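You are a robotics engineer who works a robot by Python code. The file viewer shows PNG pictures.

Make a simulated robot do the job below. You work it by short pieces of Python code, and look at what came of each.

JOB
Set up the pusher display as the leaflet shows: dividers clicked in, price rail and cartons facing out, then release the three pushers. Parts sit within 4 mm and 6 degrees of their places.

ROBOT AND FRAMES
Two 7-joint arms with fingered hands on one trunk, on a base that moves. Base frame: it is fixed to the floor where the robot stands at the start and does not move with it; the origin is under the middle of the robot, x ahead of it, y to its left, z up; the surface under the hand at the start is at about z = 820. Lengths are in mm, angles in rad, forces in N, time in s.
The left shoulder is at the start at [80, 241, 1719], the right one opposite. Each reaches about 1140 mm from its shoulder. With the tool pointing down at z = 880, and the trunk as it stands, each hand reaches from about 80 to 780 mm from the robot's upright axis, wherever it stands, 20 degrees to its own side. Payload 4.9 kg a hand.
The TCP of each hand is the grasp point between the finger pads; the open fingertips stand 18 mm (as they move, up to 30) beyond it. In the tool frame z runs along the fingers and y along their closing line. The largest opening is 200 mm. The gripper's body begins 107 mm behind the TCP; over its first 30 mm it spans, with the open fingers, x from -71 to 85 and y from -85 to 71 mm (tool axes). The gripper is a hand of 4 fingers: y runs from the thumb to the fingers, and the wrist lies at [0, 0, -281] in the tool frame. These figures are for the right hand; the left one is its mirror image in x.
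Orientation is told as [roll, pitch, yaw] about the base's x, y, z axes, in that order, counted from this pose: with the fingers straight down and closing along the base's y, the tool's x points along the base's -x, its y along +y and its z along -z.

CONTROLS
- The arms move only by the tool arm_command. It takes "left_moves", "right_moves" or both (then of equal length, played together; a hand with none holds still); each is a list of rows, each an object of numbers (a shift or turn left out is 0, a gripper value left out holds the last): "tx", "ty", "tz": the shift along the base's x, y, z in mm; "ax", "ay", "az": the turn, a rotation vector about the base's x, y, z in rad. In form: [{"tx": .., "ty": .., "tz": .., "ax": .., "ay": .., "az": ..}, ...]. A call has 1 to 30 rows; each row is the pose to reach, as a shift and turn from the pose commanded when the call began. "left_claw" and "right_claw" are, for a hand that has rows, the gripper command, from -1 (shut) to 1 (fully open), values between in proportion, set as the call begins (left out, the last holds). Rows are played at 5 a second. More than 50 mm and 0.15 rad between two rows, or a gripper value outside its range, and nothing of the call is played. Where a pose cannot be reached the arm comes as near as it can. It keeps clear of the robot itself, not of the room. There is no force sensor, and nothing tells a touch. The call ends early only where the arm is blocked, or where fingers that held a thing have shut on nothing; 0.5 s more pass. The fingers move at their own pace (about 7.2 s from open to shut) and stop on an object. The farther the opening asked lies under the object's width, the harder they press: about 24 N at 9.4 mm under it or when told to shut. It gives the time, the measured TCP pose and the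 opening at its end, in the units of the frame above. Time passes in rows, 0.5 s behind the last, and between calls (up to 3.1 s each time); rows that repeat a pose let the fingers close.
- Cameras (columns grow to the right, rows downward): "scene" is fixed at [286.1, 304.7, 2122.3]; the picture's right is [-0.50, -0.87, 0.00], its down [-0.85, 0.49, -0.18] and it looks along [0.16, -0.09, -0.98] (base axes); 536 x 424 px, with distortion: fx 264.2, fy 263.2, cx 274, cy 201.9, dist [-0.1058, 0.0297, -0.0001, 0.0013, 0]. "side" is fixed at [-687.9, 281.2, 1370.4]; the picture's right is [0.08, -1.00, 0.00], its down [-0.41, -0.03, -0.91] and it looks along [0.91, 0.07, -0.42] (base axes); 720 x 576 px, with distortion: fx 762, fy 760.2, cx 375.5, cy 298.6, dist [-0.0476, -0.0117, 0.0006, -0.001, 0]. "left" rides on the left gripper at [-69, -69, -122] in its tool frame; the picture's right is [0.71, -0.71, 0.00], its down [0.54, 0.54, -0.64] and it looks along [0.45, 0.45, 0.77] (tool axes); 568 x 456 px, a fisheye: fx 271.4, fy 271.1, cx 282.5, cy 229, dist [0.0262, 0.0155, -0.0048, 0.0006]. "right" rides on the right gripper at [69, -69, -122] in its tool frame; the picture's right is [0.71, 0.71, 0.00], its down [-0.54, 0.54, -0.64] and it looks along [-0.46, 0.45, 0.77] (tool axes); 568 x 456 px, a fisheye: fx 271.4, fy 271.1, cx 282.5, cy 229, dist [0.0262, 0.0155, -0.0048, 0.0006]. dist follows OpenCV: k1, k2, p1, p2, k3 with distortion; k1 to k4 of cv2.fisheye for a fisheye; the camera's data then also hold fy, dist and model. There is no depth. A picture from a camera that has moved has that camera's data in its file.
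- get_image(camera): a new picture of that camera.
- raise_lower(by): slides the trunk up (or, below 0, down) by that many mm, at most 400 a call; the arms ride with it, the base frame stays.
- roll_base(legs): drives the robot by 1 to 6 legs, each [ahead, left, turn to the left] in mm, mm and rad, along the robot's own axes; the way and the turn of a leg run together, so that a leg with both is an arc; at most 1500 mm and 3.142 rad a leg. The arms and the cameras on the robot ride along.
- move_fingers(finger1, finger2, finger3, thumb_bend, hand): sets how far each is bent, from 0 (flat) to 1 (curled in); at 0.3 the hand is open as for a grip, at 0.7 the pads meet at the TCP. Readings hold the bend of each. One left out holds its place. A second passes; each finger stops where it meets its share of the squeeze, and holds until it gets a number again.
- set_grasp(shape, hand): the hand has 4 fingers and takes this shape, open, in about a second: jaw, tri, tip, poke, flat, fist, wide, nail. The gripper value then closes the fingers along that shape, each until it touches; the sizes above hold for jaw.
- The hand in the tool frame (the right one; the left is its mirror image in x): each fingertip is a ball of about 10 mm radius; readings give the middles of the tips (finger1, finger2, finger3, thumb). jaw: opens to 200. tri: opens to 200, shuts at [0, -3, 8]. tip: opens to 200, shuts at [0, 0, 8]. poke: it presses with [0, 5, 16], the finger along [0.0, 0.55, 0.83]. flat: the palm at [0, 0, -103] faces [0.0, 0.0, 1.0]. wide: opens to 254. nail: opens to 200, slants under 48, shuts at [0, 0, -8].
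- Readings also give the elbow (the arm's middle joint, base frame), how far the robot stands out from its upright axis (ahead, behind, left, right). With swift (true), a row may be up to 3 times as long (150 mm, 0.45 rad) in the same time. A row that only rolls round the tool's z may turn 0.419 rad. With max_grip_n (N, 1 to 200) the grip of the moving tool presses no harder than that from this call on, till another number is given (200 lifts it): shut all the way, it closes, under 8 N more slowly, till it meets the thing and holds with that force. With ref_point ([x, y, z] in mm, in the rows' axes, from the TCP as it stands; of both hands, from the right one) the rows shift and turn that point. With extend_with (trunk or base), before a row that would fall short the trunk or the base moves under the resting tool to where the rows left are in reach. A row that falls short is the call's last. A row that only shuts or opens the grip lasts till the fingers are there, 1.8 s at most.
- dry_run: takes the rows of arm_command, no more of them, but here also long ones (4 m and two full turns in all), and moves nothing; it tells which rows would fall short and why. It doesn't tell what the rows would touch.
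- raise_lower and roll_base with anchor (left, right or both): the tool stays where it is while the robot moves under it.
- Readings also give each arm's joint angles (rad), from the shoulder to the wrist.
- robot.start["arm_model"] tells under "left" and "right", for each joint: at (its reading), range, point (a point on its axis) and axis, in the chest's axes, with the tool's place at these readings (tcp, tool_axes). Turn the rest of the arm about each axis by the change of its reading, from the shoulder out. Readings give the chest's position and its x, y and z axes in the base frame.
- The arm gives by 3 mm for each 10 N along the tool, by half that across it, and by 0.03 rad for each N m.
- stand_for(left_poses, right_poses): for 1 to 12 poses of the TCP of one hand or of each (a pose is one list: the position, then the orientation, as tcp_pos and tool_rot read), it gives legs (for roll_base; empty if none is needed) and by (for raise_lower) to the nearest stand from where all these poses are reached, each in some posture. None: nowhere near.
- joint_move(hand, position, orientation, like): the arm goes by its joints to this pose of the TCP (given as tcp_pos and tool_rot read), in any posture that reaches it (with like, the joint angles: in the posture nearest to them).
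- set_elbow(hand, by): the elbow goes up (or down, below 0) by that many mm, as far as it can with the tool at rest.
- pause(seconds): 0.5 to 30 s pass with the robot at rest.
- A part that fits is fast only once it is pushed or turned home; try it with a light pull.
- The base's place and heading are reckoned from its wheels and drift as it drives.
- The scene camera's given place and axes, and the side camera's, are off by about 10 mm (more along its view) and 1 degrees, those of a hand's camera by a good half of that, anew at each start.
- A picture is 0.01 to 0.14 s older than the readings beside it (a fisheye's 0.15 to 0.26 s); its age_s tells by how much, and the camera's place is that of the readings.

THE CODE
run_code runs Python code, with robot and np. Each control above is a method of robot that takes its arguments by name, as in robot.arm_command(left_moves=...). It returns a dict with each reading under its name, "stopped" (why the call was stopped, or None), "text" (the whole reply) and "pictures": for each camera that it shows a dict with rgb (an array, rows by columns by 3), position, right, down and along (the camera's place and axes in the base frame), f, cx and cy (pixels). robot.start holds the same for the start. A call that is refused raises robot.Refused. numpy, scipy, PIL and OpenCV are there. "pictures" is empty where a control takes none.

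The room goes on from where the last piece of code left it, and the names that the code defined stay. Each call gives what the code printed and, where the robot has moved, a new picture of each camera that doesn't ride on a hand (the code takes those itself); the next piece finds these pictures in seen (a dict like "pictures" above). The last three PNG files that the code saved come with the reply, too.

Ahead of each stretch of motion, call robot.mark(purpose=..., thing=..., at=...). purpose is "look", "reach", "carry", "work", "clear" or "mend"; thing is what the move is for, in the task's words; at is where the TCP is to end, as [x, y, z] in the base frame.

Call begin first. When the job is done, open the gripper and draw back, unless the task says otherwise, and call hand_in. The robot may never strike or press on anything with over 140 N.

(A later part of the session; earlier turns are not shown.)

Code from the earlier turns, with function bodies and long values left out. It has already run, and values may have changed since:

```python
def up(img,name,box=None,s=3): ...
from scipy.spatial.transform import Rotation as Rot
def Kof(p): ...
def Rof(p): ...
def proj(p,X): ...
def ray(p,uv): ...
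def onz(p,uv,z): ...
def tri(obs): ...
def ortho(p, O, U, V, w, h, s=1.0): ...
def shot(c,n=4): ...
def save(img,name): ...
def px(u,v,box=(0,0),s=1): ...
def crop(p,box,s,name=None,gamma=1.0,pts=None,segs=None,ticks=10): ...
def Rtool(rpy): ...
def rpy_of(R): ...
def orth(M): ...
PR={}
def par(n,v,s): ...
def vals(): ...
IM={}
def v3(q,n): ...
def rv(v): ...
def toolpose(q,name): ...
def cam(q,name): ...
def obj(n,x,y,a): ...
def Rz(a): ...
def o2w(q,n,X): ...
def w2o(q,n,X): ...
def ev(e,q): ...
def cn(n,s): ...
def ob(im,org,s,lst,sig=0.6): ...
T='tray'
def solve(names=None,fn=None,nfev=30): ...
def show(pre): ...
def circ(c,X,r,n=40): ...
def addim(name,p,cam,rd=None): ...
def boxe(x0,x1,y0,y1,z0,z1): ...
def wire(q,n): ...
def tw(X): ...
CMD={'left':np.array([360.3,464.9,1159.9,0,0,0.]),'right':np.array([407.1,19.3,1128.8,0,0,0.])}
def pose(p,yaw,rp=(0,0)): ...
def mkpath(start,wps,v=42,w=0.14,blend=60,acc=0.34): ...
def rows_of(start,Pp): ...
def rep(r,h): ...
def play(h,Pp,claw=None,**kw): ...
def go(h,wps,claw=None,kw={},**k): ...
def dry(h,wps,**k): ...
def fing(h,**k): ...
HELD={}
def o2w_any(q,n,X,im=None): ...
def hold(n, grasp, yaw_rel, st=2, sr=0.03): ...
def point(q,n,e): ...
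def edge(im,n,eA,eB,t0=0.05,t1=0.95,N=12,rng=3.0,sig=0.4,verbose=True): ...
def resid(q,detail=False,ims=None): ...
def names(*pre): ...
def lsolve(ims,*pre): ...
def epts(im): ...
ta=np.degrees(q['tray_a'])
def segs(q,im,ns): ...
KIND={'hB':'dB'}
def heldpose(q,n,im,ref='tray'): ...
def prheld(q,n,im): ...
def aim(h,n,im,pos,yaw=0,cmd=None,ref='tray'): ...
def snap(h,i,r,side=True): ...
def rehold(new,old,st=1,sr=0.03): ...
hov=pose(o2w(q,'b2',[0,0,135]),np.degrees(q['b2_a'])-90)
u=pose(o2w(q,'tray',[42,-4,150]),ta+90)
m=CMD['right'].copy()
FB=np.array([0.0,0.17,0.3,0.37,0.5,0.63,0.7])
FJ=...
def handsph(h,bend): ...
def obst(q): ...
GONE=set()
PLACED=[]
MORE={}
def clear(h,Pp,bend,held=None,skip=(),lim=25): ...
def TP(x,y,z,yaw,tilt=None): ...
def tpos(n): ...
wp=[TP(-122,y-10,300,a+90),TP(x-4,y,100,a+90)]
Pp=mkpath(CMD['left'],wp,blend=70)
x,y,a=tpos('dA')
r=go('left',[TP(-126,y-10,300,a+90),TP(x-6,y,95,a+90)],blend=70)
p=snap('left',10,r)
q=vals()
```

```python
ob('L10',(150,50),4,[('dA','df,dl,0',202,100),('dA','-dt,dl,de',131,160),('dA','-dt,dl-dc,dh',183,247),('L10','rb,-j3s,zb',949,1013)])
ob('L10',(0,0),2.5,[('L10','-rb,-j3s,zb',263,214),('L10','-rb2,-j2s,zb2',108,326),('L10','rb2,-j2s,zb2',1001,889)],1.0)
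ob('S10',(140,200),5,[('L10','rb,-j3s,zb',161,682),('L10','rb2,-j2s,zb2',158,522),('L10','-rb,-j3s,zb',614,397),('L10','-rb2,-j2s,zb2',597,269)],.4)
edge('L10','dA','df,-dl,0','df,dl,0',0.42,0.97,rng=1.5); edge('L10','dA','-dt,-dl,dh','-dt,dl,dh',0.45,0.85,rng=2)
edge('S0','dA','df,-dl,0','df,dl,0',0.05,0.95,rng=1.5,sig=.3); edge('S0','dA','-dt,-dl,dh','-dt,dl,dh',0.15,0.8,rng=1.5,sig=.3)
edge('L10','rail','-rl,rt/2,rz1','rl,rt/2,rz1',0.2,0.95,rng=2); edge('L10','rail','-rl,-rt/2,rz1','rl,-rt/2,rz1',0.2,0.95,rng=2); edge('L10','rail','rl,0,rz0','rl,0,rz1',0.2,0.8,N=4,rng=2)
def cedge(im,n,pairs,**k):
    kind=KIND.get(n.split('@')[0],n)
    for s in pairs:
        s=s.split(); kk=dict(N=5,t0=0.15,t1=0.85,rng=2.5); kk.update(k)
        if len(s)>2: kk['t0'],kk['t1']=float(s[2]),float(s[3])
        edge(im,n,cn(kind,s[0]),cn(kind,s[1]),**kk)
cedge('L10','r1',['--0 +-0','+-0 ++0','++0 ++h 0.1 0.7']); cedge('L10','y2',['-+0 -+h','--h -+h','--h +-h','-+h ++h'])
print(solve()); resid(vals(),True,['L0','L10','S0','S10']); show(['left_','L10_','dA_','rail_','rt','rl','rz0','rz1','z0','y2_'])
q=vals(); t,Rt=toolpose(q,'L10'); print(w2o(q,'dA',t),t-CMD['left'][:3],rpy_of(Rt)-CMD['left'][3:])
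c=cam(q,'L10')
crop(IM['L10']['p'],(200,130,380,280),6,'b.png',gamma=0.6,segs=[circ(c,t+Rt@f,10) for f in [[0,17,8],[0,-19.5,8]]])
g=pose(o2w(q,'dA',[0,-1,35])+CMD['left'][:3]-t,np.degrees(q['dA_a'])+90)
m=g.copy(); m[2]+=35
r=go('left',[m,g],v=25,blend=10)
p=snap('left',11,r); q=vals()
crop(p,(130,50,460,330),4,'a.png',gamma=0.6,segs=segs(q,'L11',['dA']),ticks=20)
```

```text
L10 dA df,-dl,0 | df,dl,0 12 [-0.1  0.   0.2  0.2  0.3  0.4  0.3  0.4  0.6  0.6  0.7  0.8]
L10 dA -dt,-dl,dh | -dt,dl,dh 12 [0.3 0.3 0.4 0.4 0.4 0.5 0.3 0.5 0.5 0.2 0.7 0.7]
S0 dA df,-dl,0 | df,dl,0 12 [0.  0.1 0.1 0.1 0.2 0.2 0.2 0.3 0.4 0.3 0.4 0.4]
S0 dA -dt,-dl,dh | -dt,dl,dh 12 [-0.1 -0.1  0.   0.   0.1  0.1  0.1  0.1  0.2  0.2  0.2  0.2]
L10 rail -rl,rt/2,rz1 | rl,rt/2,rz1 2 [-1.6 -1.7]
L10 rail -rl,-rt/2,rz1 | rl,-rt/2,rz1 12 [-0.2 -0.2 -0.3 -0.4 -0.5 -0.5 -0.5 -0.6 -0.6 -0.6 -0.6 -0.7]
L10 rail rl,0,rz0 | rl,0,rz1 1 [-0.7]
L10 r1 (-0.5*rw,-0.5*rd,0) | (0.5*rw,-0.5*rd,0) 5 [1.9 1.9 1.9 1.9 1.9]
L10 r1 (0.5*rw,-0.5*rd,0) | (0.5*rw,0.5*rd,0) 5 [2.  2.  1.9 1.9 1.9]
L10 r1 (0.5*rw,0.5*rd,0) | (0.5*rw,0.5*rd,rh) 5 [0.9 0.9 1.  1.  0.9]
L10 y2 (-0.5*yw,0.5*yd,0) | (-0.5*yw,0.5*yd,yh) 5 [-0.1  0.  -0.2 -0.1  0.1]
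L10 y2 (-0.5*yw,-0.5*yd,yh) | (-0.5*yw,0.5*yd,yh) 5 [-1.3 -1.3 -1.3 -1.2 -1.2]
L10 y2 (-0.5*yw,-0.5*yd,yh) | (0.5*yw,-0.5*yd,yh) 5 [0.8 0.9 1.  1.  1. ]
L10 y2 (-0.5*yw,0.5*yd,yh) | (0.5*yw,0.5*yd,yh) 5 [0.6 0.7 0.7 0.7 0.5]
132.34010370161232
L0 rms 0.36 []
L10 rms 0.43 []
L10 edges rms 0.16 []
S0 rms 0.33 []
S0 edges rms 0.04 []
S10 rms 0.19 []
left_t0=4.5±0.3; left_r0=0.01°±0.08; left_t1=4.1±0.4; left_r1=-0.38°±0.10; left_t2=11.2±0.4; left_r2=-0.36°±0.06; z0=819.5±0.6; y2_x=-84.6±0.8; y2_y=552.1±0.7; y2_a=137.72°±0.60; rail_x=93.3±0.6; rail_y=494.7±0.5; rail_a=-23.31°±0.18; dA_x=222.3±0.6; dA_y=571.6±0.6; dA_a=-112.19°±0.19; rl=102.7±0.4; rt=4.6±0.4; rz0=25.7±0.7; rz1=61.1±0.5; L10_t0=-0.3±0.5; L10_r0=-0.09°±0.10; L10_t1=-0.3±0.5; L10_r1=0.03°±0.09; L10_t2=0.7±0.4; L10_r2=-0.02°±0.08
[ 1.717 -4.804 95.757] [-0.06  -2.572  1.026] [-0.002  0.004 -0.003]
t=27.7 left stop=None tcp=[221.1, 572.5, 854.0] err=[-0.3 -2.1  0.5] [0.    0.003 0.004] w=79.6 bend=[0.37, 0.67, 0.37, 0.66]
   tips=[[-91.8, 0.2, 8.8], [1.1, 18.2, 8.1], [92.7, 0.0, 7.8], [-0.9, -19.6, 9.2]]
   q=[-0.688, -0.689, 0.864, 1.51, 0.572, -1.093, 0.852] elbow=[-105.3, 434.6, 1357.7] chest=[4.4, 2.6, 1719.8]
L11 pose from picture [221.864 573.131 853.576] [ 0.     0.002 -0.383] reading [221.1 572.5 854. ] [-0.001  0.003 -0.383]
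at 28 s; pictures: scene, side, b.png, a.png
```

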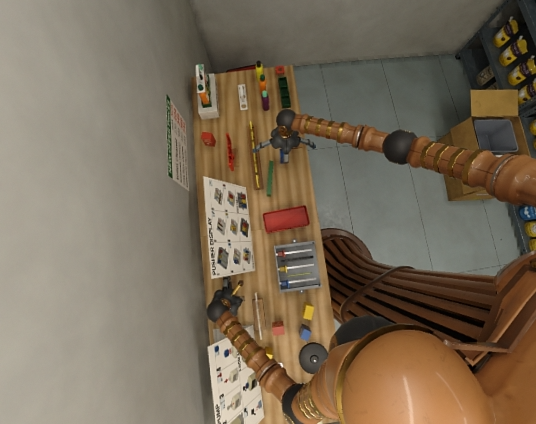

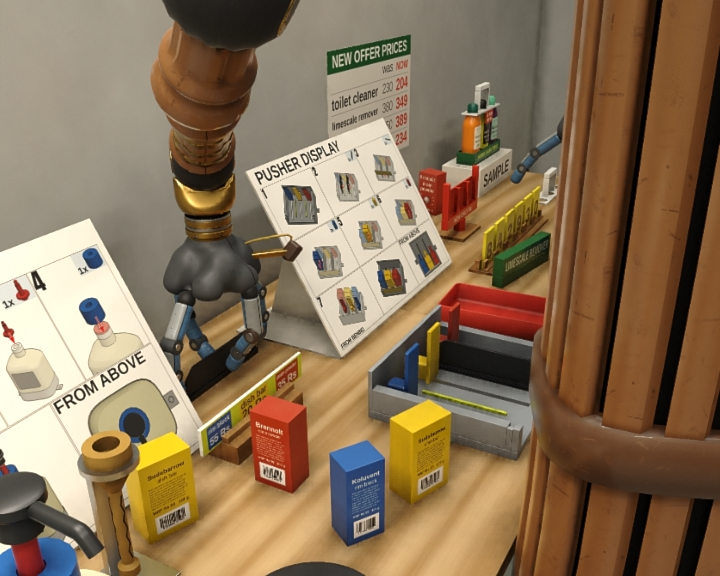

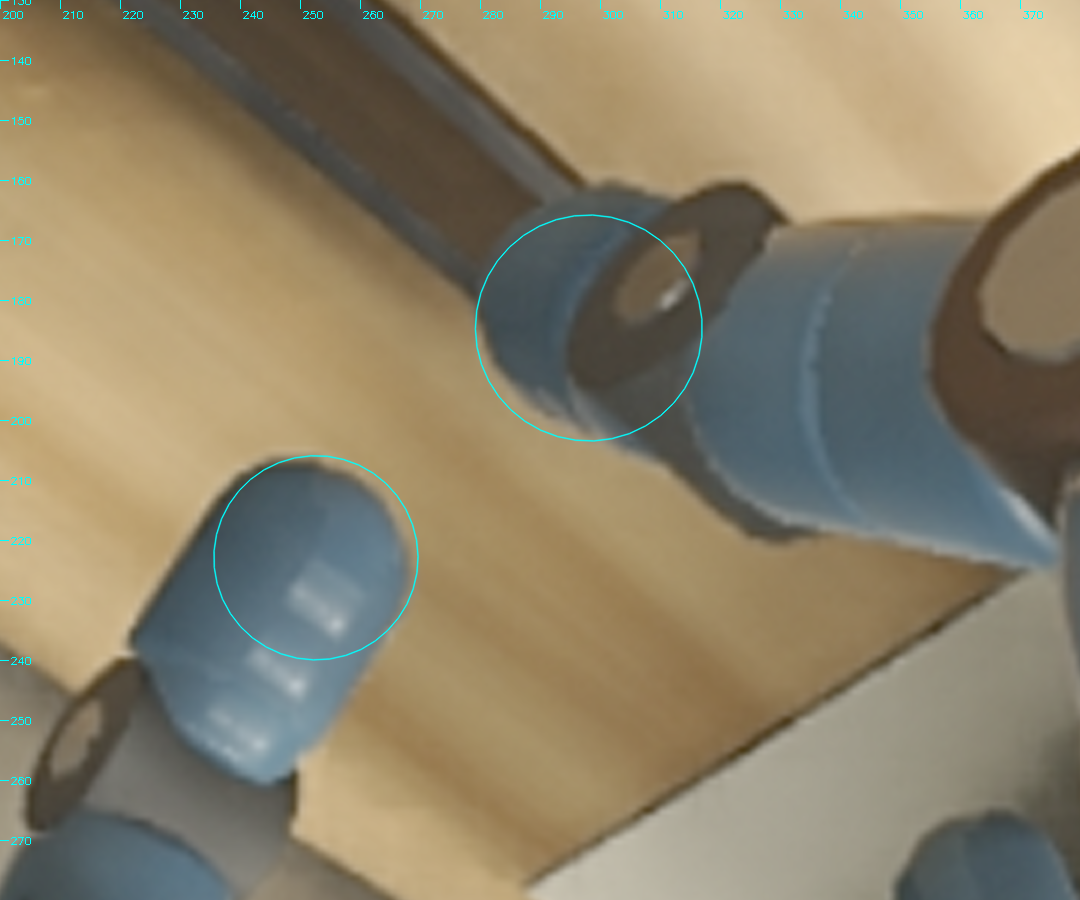

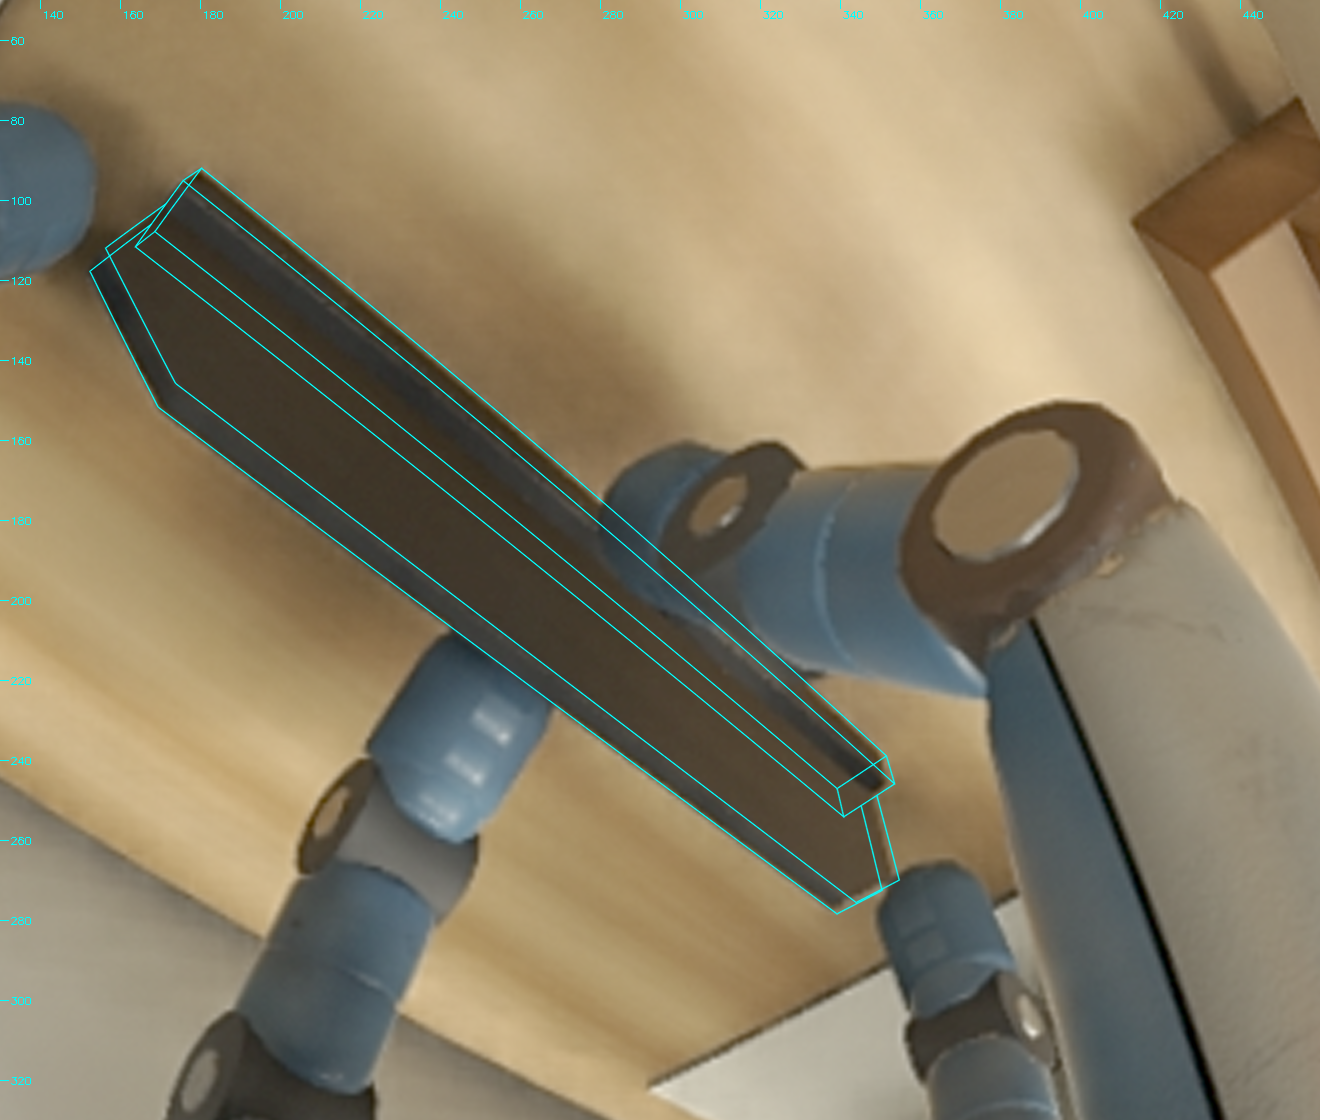

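```python
r=fing('left',finger2=0.722,thumb_bend=0.706)
p=snap('left',12,r); q=vals()
crop(p,(130,50,460,330),4,'a.png',gamma=0.6,segs=segs(q,'L11',['dA']),ticks=20)
hold('hA',[0,-1,34.5],90,st=[1.5,3,1.5],sr=[0.15,0.03,0.05]); KIND['hA']='dA'
x,y,a=tpos('dA')
wp=[TP(x-7,y,125,a+90),TP(-112,200,145,-25),TP(q['rx1'],-3.7,142,-90)]
Pp=mkpath(CMD['left'],wp,blend=[50,100]); print(len(Pp),clear('left',Pp,[.37,.7,.37,.7],'hA',skip=('dA',)))
```

```text
t=29.0 left stop=None tcp=[220.7, 572.8, 854.5] err=[-0.7 -1.8  1. ] [0.    0.003 0.004] w=78.0 bend=[0.37, 0.71, 0.37, 0.7]
   tips=[[-91.8, 0.2, 8.8], [-0.2, 7.1, 6.6], [92.7, 0.0, 7.8], [-0.2, -11.5, 9.0]]
   q=[-0.686, -0.691, 0.864, 1.511, 0.572, -1.093, 0.853] elbow=[-105.3, 434.6, 1357.7] chest=[4.3, 2.6, 1719.8]
L12 pose from picture [221.49  573.282 854.037] [ 0.001  0.003 -0.383] reading [220.7 572.8 854.5] [-0.001  0.003 -0.383]
16 [(9.3, 'leaf', 'f11', np.float64(2.5)), (13.6, 'table', 'held', np.float64(0.0)), (14.7, 'pushb', 'held', np.float64(13.25)), (18.4, 'pushy', 'held', np.float64(8.5)), (20.6, 'leafP', 'f31', np.float64(2.0))]
at 29 s; pictures: scene, side, a.png
```

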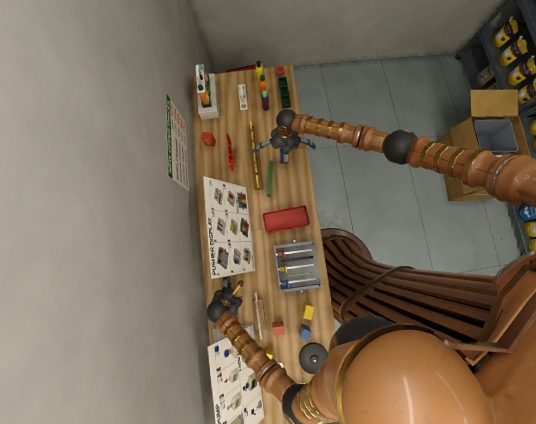

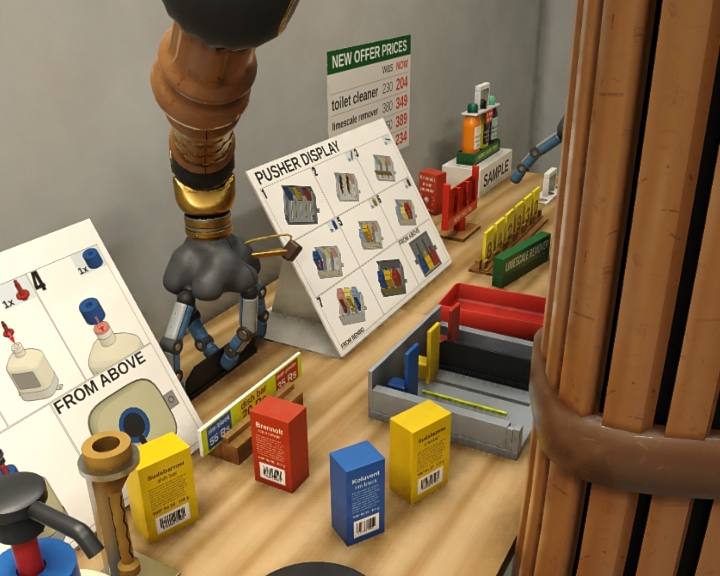

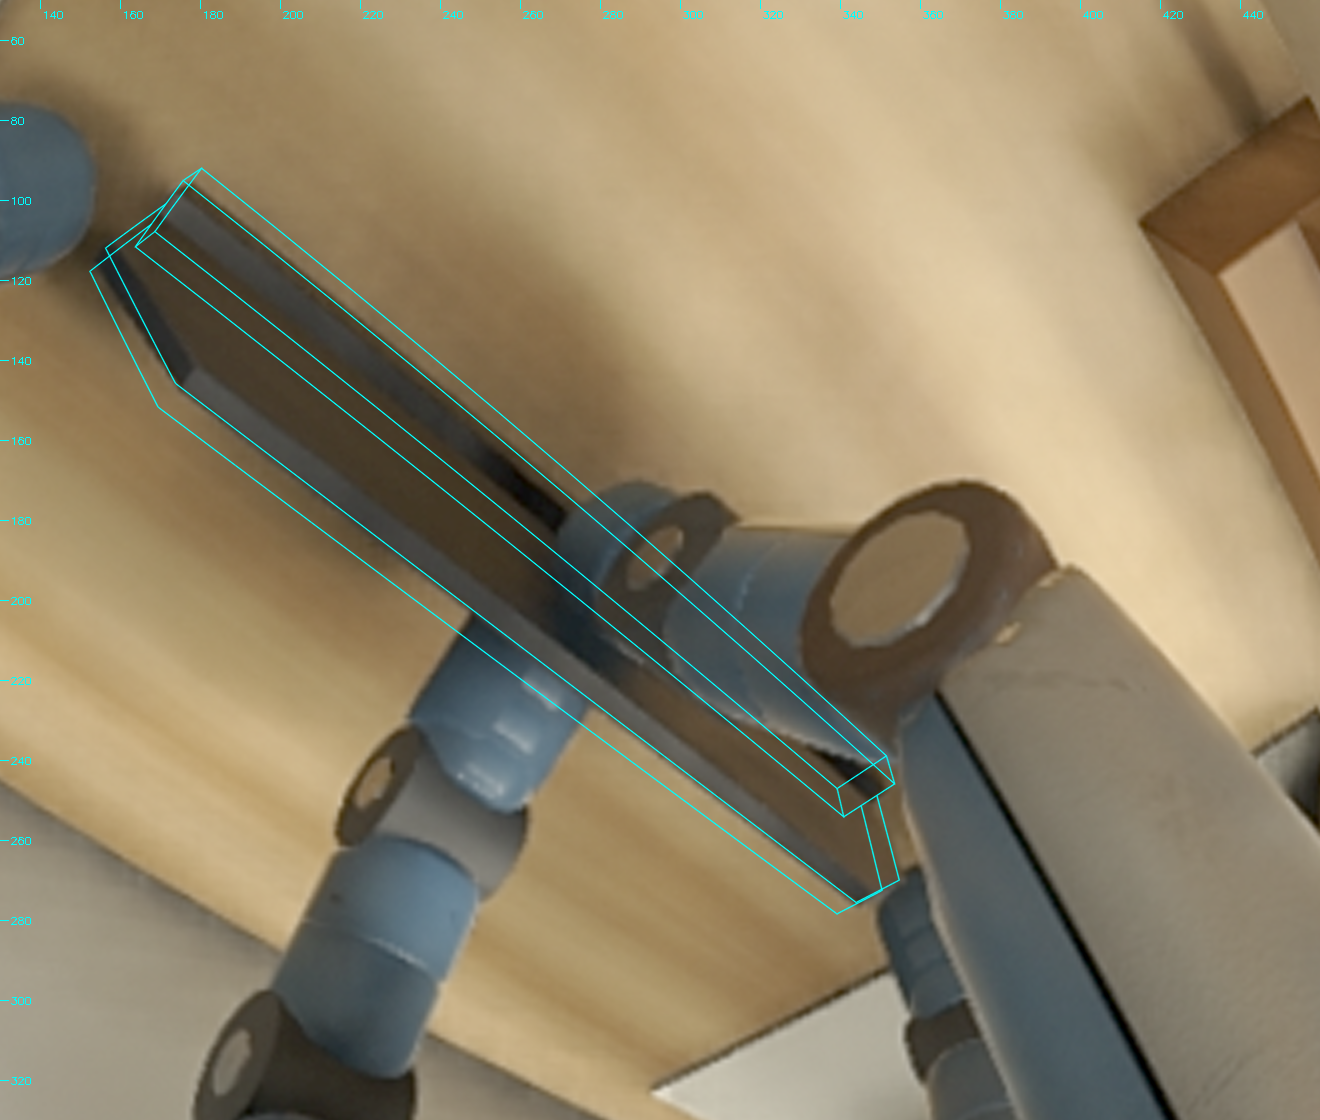

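```python
GONE.add('dA')
robot.mark(purpose='carry',thing='divider',at=list(o2w(q,'tray',[q['rx1'],-3.7,45])))
wp=[TP(x-10,y,125,a+90),TP(-114,200,145,-25),TP(q['rx1'],-3.7,142,-90)]
r=go('left',wp,blend=[50,100])
r=fing('left',finger1=0.0,finger3=0.0)
p=snap('left',13,r); PR['hA_r0'][0]=-0.12; PR['hA_t1'][0]=-2.5; q=vals()
crop(p,(60,0,470,340),3.5,'a.png',gamma=0.6,segs=segs(q,'L13',['tray','hA@L13']),ticks=20)
crop(p,(60,0,470,340),3.5,'b.png',gamma=0.7,ticks=20)
crop(IM['S13']['p'],(360,200,550,360),7,'c.png',gamma=0.55)
```

```text
t=32.6 left stop=None tcp=[154.0, 233.1, 963.3] err=[-0.8 -2.4  1.8] [-0.005 -0.002 -0.002] w=78.0 bend=[0.37, 0.71, 0.37, 0.69]
   tips=[[-91.8, 0.2, 8.8], [-0.3, 7.5, 5.7], [92.7, 0.0, 7.8], [-0.3, -11.6, 8.2]]
   q=[-0.951, -0.909, 0.129, 2.157, 0.108, -1.251, 0.433] elbow=[-105.5, 509.7, 1412.6] chest=[4.9, 1.8, 1719.2]
t=33.9 left stop=None tcp=[153.9, 233.5, 963.3] err=[-0.9 -2.   1.8] [-0.007  0.002  0.002] w=117.7 bend=[0.16, 0.73, 0.16, 0.67]
   tips=[[-130.4, -0.5, -5.7], [0.5, 3.3, 4.1], [131.4, -0.5, -5.6], [0.0, -15.0, 6.9]]
   q=[-0.949, -0.911, 0.131, 2.157, 0.11, -1.25, 0.433] elbow=[-105.5, 509.7, 1412.6] chest=[4.8, 1.9, 1719.2]
L13 pose from picture [154.217 233.704 962.808] [ 0.001 -0.004 -1.975] reading [153.9 233.5 963.3] [ 0.001 -0.007 -1.974]
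at 34 s; pictures: scene, side, a.png, b.png, c.png
```

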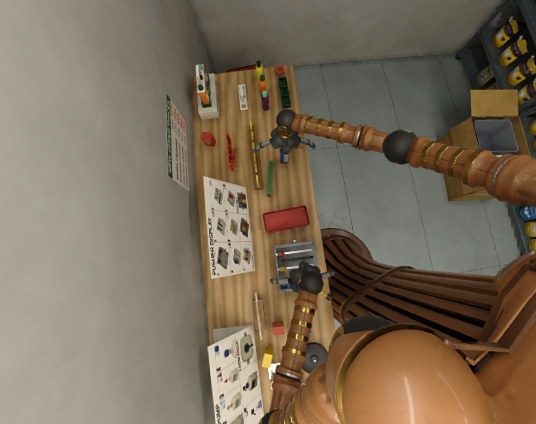

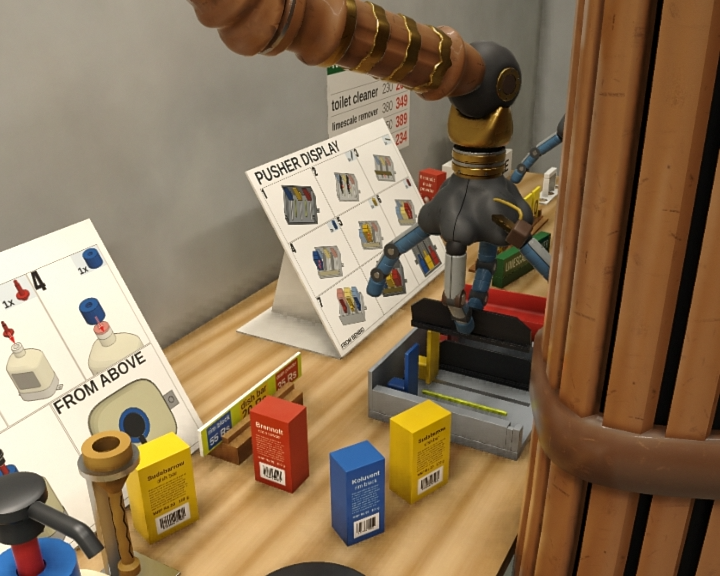

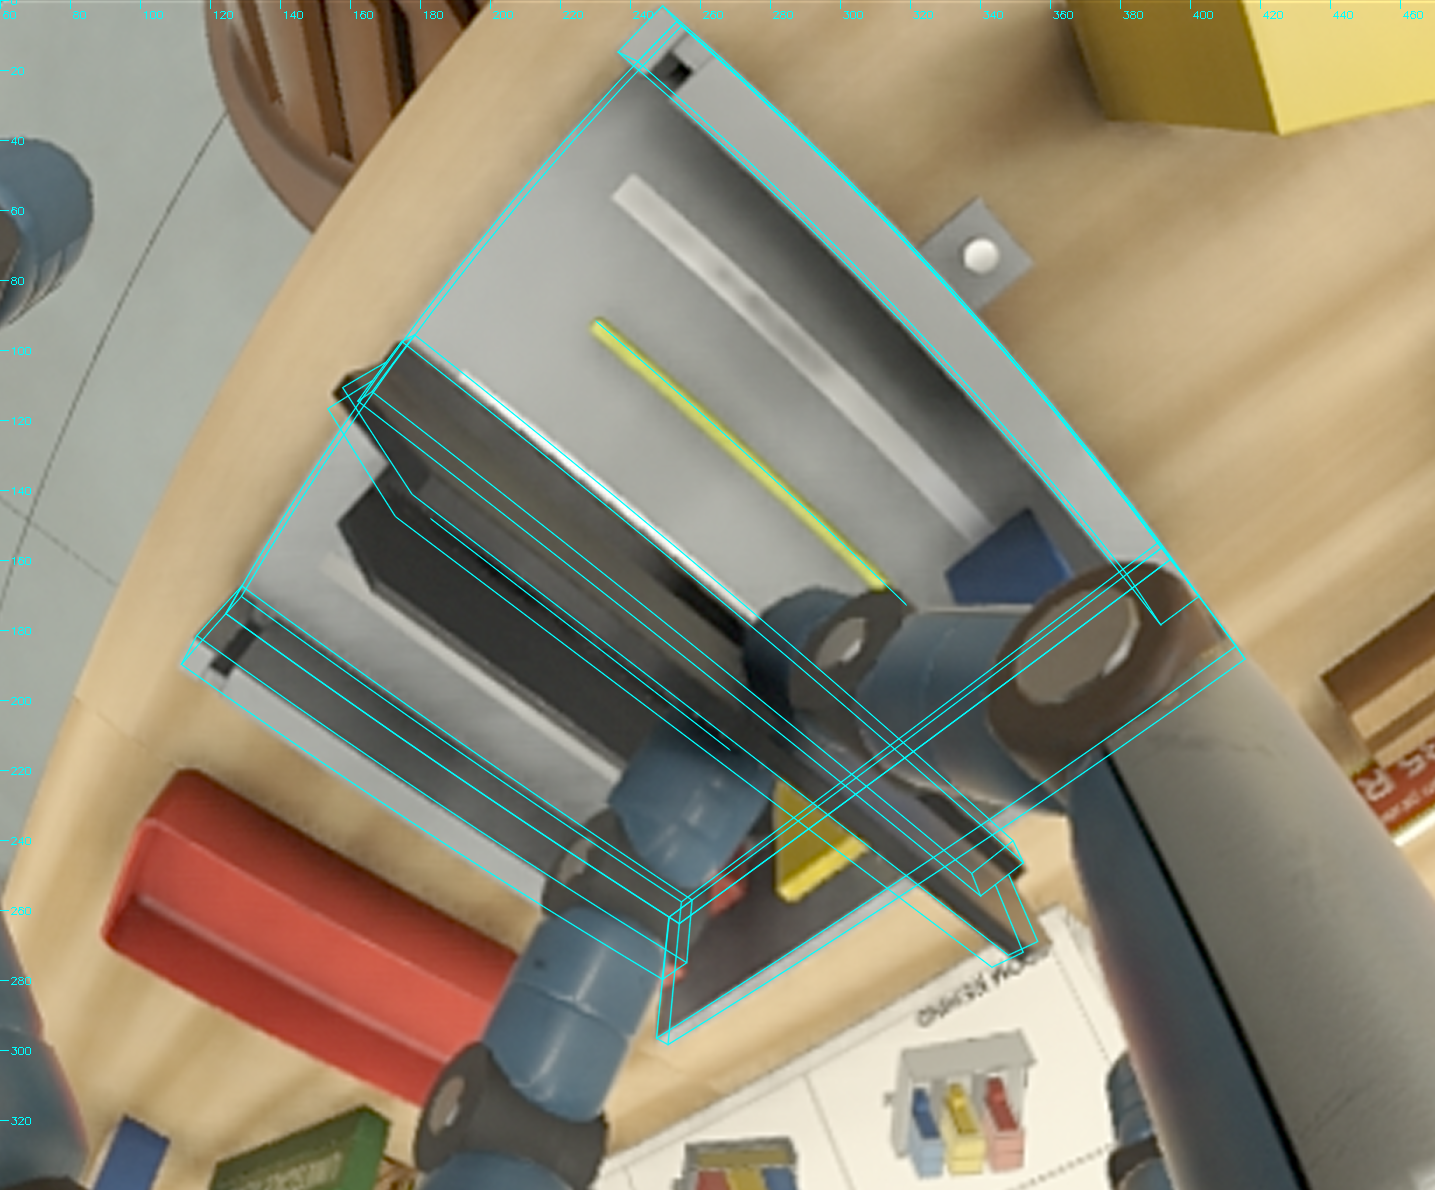

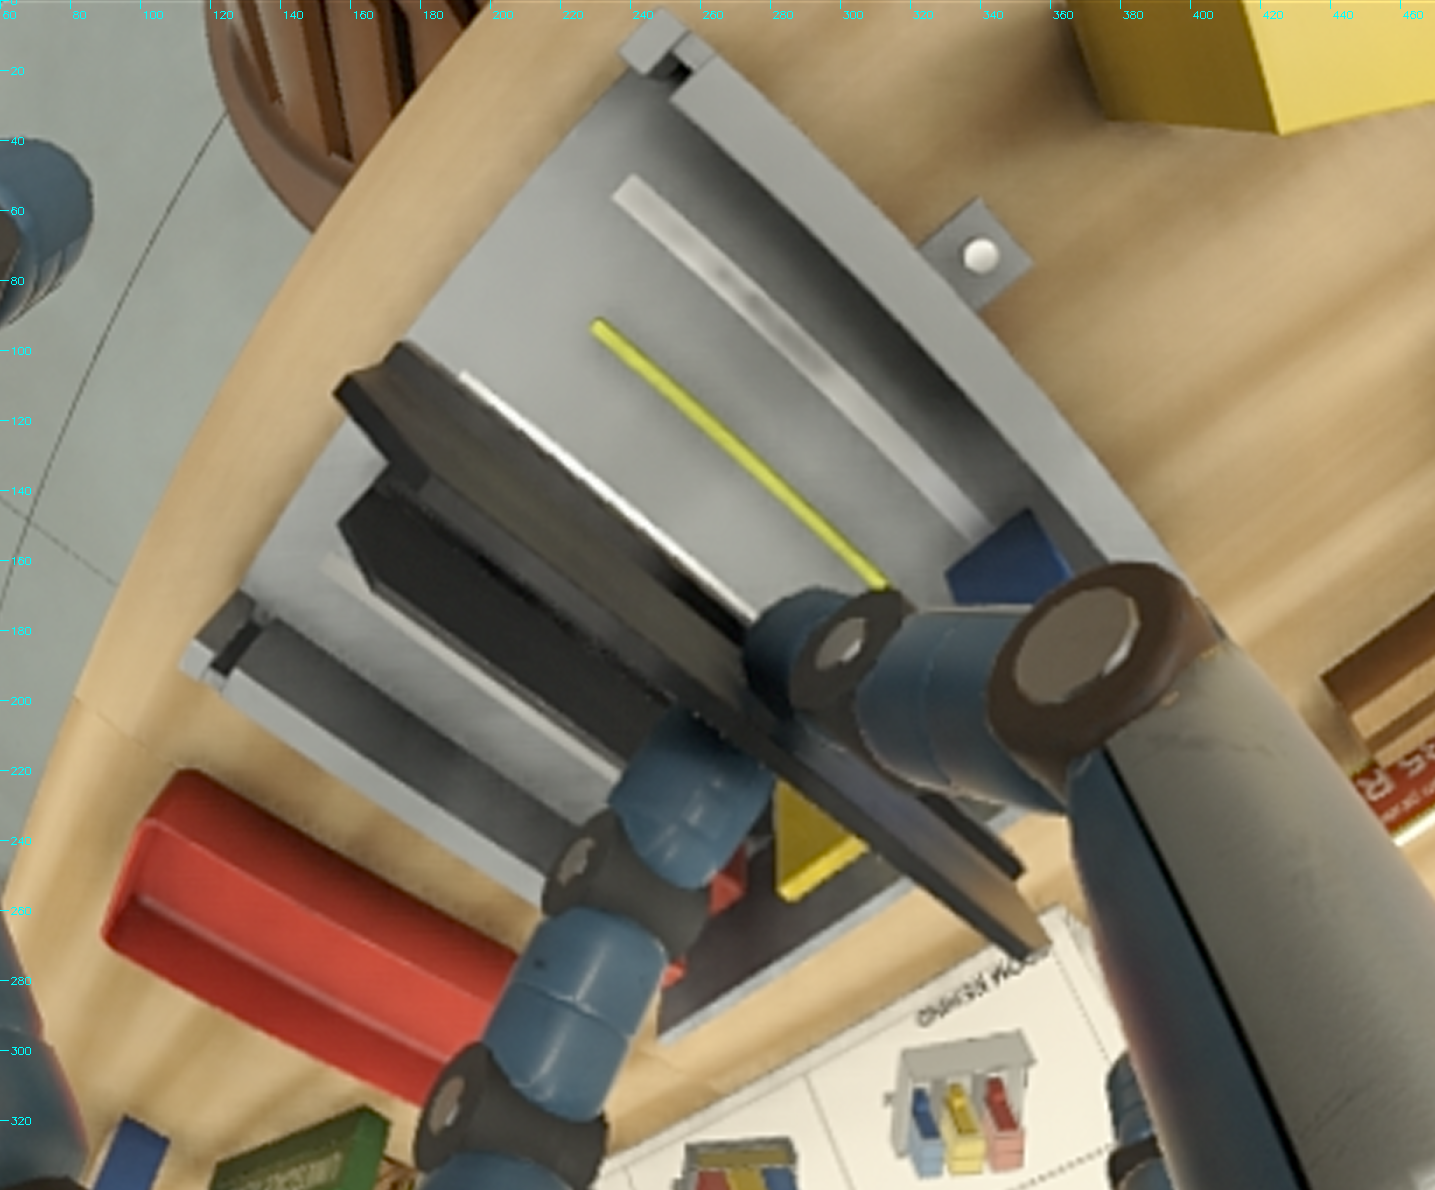

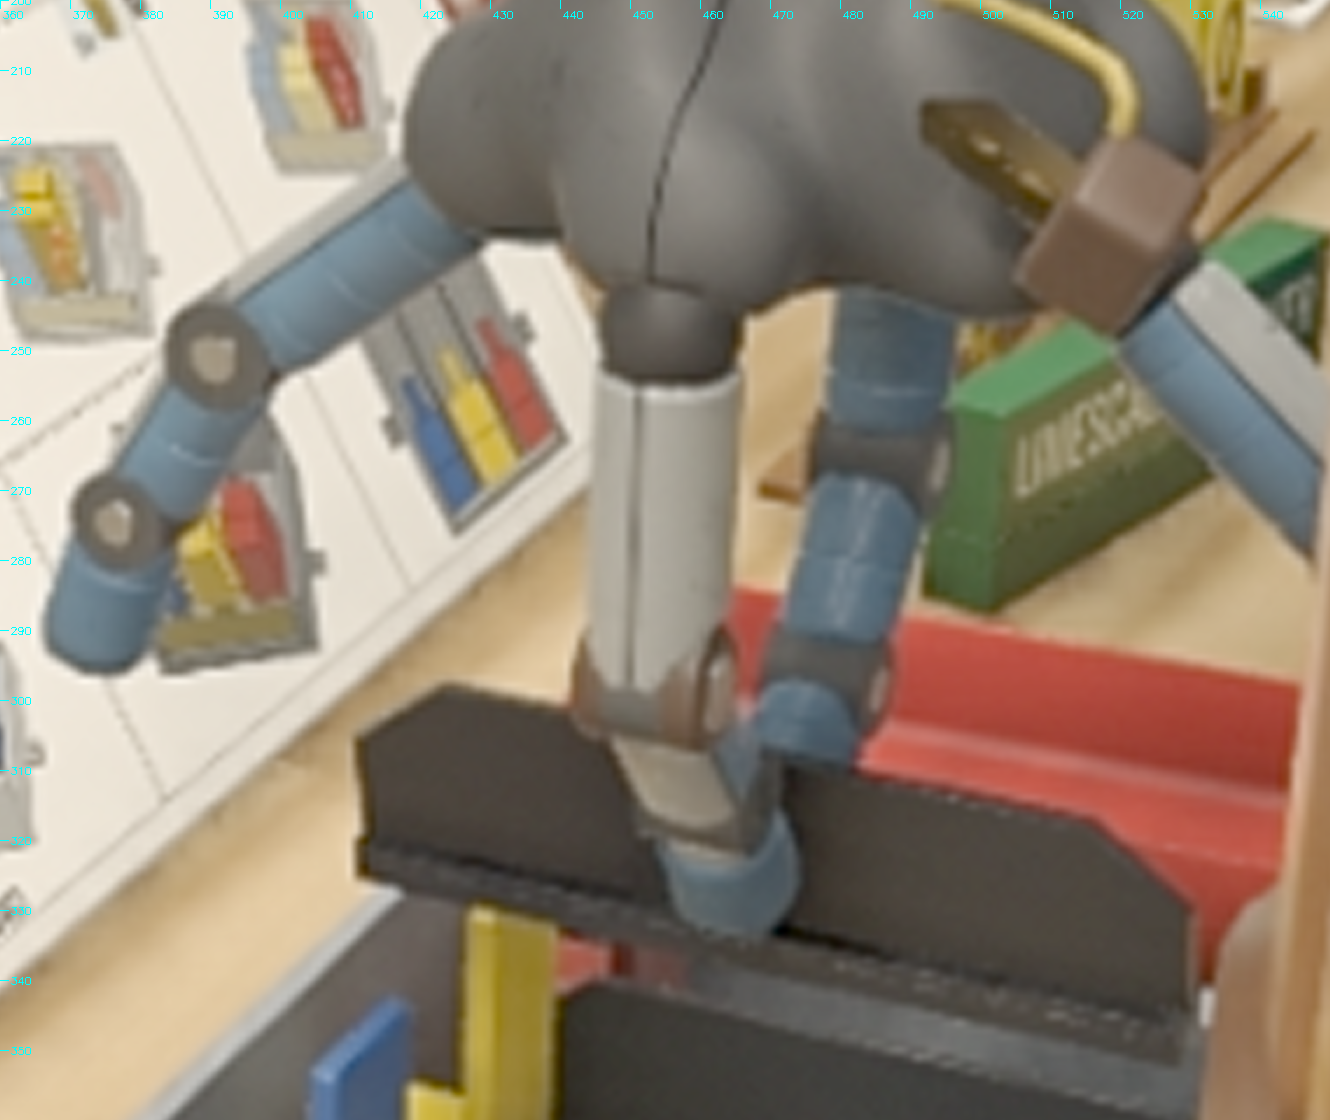

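```python
H='hA@L13'
ob('L13',(60,0),3.5,[(T,'-W,-D,hs',664,7),(T,'-W+ts,-D,hs',617,52),(T,'-W+ts,sy0,hs',645,76),(T,'-W+ts,sy1,hs',669,98),(T,'-W,sy1,hs',716,54),(T,'-W,sy0,hs',690,30),(T,'rx1,ry0,rz',594,322),(T,'W,-D,hs',179,663),(T,'W-ts,-D,hs',194,637),(T,'W-ts,-D,hb',240,588),(T,'W,D-tb,hB',656,1038),(H,'-dt,dl,de',331,393),(H,'dt,dl,de',346,374),(H,'df,dl,dfh',401,341),(H,'df,-dl,dfh',1028,870),(H,'dt,-dl,de',1053,941),(H,'-dt,-dl+dc2,dh',1023,961)])
ob('S13',(360,200),7,[(H,'-dt,-dl+dc2,dh',447,682),(H,'dt,-dl,de',354,738),(H,'df,-dl,0',357,878),(H,'-dt,dl-dc,dh',1095,818),(H,'-dt,dl,de',1199,908),(H,'df,dl,0',1183,1066)],.5)
lsolve(['L13','S13'],'L13_','hA_')
edge('L13',H,'-dt,-dl,dh','-dt,dl,dh',0.13,0.4,rng=2,N=8); edge('L13',H,'df,-dl,0','df,dl,0',0.55,0.9,rng=2)
edge('S13',H,'df,-dl,0','df,dl,0',0.03,0.25,rng=1.5,N=6,sig=.3); edge('S13',H,'-dt,-dl,dh','-dt,dl,dh',0.62,0.86,rng=1.5,N=6,sig=.3); edge('S13',H,'-dt,-dl,dh','-dt,dl,dh',0.13,0.25,rng=1.5,N=4,sig=.3)
edge('L13',T,'rx1+rr,ry0,rz','rx1+rr,ry1,rz',0.05,0.85,rng=2); edge('L13',T,'rx1-rr,ry0,rz','rx1-rr,ry1,rz',0.05,0.85,rng=2)
edge('L13',T,'-W,-D,hb','W,-D,hb',0.1,0.45); edge('L13',T,'-W+ts,-D,hs','-W+ts,D,hs',0.1,0.8);edge('L13',T,'-W,-D,hs','-W,D,hs',0.1,0.85);edge('L13',T,'W-ts,-D,hs','W-ts,D,hs',0.1,0.65);edge('L13',T,'W,-D,hs','W,D,hs',0.1,0.65)
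print(solve()); resid(vals(),True,['L13','S13']); show(['left_','hA_','L13_','z0','tray_','rx1','ry0','ry1','hb','sy0','sy1']); q=vals(); prheld(q,'hA','L13')
```

```text
L13 rms 0.41 []
S13 rms 0.28 []
hA_t0=-0.1±0.2; hA_r0=-14.39°±0.64; hA_t1=-6.7±0.2; hA_r1=0.30°±0.27; hA_t2=-2.2±0.3; hA_r2=-0.17°±0.16; L13_t0=-0.2±0.2; L13_r0=-0.01°±0.09; L13_t1=0.1±0.2; L13_r1=0.03°±0.10; L13_t2=-0.4±0.3; L13_r2=0.06°±0.07
L13 hA@L13 -dt,-dl,dh | -dt,dl,dh 8 [-0.6 -0.7 -0.7 -0.7 -0.7 -0.9 -0.6 -0.8]
L13 hA@L13 df,-dl,0 | df,dl,0 12 [-0.2 -0.1  0.  -0.2  0.   0.  -0.1 -0.1  0.1  0.1  0.2  0.2]
S13 hA@L13 df,-dl,0 | df,dl,0 6 [0.4 0.6 0.6 0.5 0.4 1. ]
S13 hA@L13 -dt,-dl,dh | -dt,dl,dh 6 [ 0.  -0.1 -0.2 -0.2 -0.1  0. ]
S13 hA@L13 -dt,-dl,dh | -dt,dl,dh 4 [ 0.1  0.1  0.  -0.1]
L13 tray rx1+rr,ry0,rz | rx1+rr,ry1,rz 12 [0.7 0.7 0.6 0.6 0.6 0.6 0.6 0.6 0.5 0.4 0.5 0.5]
L13 tray rx1-rr,ry0,rz | rx1-rr,ry1,rz 12 [0.9 0.8 0.7 0.6 0.6 0.6 0.7 0.8 0.9 0.8 0.9 0.7]
L13 tray -W,-D,hb | W,-D,hb 12 [ 1.1 -0.1  0.3  0.1  0.4  0.4  0.3  0.1  0.3  0.3  0.4  0.3]
L13 tray -W+ts,-D,hs | -W+ts,D,hs 12 [ 0.3  0.4  0.2  0.1  0.2  0.2  0.3  0.2  0.1 -0.  -0.  -0. ]
L13 tray -W,-D,hs | -W,D,hs 12 [-0.3 -0.2 -0.2 -0.4 -0.3 -0.4 -0.6 -0.4 -0.3 -0.6 -0.4 -0.4]
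L13 tray W-ts,-D,hs | W-ts,D,hs 12 [0.6 0.5 0.5 0.5 0.6 0.5 0.4 0.4 0.3 0.3 0.3 0.3]
L13 tray W,-D,hs | W,D,hs 12 [0.8 0.8 0.9 0.7 0.8 0.7 0.7 0.6 0.6 0.5 0.6 0.6]
152.46586791857158
L13 rms 0.42 []
L13 edges rms 0.23 []
S13 rms 0.23 []
S13 edges rms 0.2 []
left_t0=4.4±0.3; left_r0=-0.01°±0.08; left_t1=4.0±0.4; left_r1=-0.41°±0.08; left_t2=11.4±0.4; left_r2=-0.37°±0.06; z0=819.4±0.5; tray_x=194.0±0.3; tray_y=222.7±0.3; tray_a=-23.23°±0.07; hb=11.7±0.4; rx1=-40.8±0.2; ry0=-62.8±0.3; ry1=55.2±0.4; sy0=-91.8±0.2; sy1=-84.2±0.2; hA_t0=0.0±0.3; hA_r0=-13.76°±0.37; hA_t1=-6.4±0.3; hA_r1=0.14°±0.25; hA_t2=-1.9±0.6; hA_r2=-0.10°±0.16; L13_t0=-0.2±0.4; L13_r0=0.01°±0.10; L13_t1=0.1±0.4; L13_r1=0.05°±0.10; L13_t2=-0.5±0.4; L13_r2=0.04°±0.08
hA in tray [-39.39  -6.78 111.58] [   0.21   13.77 -179.67]
at 34 s; pictures: none, as the robot has not moved
```

```python
yc=(q['ry0']+q['ry1'])/2
tg=aim('left','hA','L13',[q['rx1'],yc,23.5],180); mid=tg.copy(); mid[2]+=50
e=tg.copy(); e[2]-=15
print(tg,clear('left',mkpath(CMD['left'],[mid,tg,e],v=28,blend=20),[.16,.7,.16,.7],'hA',skip=('div1','floor','table','railT')))
r=go('left',[mid,tg],v=28,blend=20)
p=snap('left',14,r); rehold('hA14','hA'); q=vals()
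crop(p,(40,0,450,340),3.5,'a.png',gamma=0.6,segs=segs(q,'L14',['tray','hA14@L14']),ticks=20)
crop(p,(40,0,450,340),3.5,'b.png',gamma=0.6,ticks=20)
crop(IM['S14']['p'],(380,300,550,440),8,'c.png',gamma=0.6)
```

```text
[161.627 235.702 872.936  -0.24    0.002  -1.982] [(5.8, 'div2', 'f20', np.float64(6.0)), (5.9, 'back', 'f31', np.float64(6.0)), (10.3, 'pushb', 'held', np.float64(3.0)), (13.4, 'blockb', 'held', np.float64(3.75)), (15.7, 'pushy', 'held', np.float64(3.0)), (19.9, 'blocky', 'held', np.float64(3.75))]
t=35.6 left stop=None tcp=[161.8, 234.3, 874.2] err=[ 0.2 -1.4  1.3] [0.001 0.003 0.003] w=118.1 bend=[0.16, 0.73, 0.15, 0.67]
   tips=[[-131.9, 0.5, -5.4], [-0.7, 2.7, 4.3], [132.1, 0.0, -5.8], [0.7, -16.1, 6.7]]
   q=[-1.012, -0.677, 0.223, 1.833, 0.234, -1.398, 0.347] elbow=[-48.0, 456.4, 1344.5] chest=[4.0, 2.2, 1718.9]
L14 pose from picture [162.278 235.726 875.366] [-0.241  0.003 -1.979] reading [161.8 234.3 874.2] [-0.244  0.002 -1.979]
at 36 s; pictures: scene, side, a.png, b.png, c.png
```

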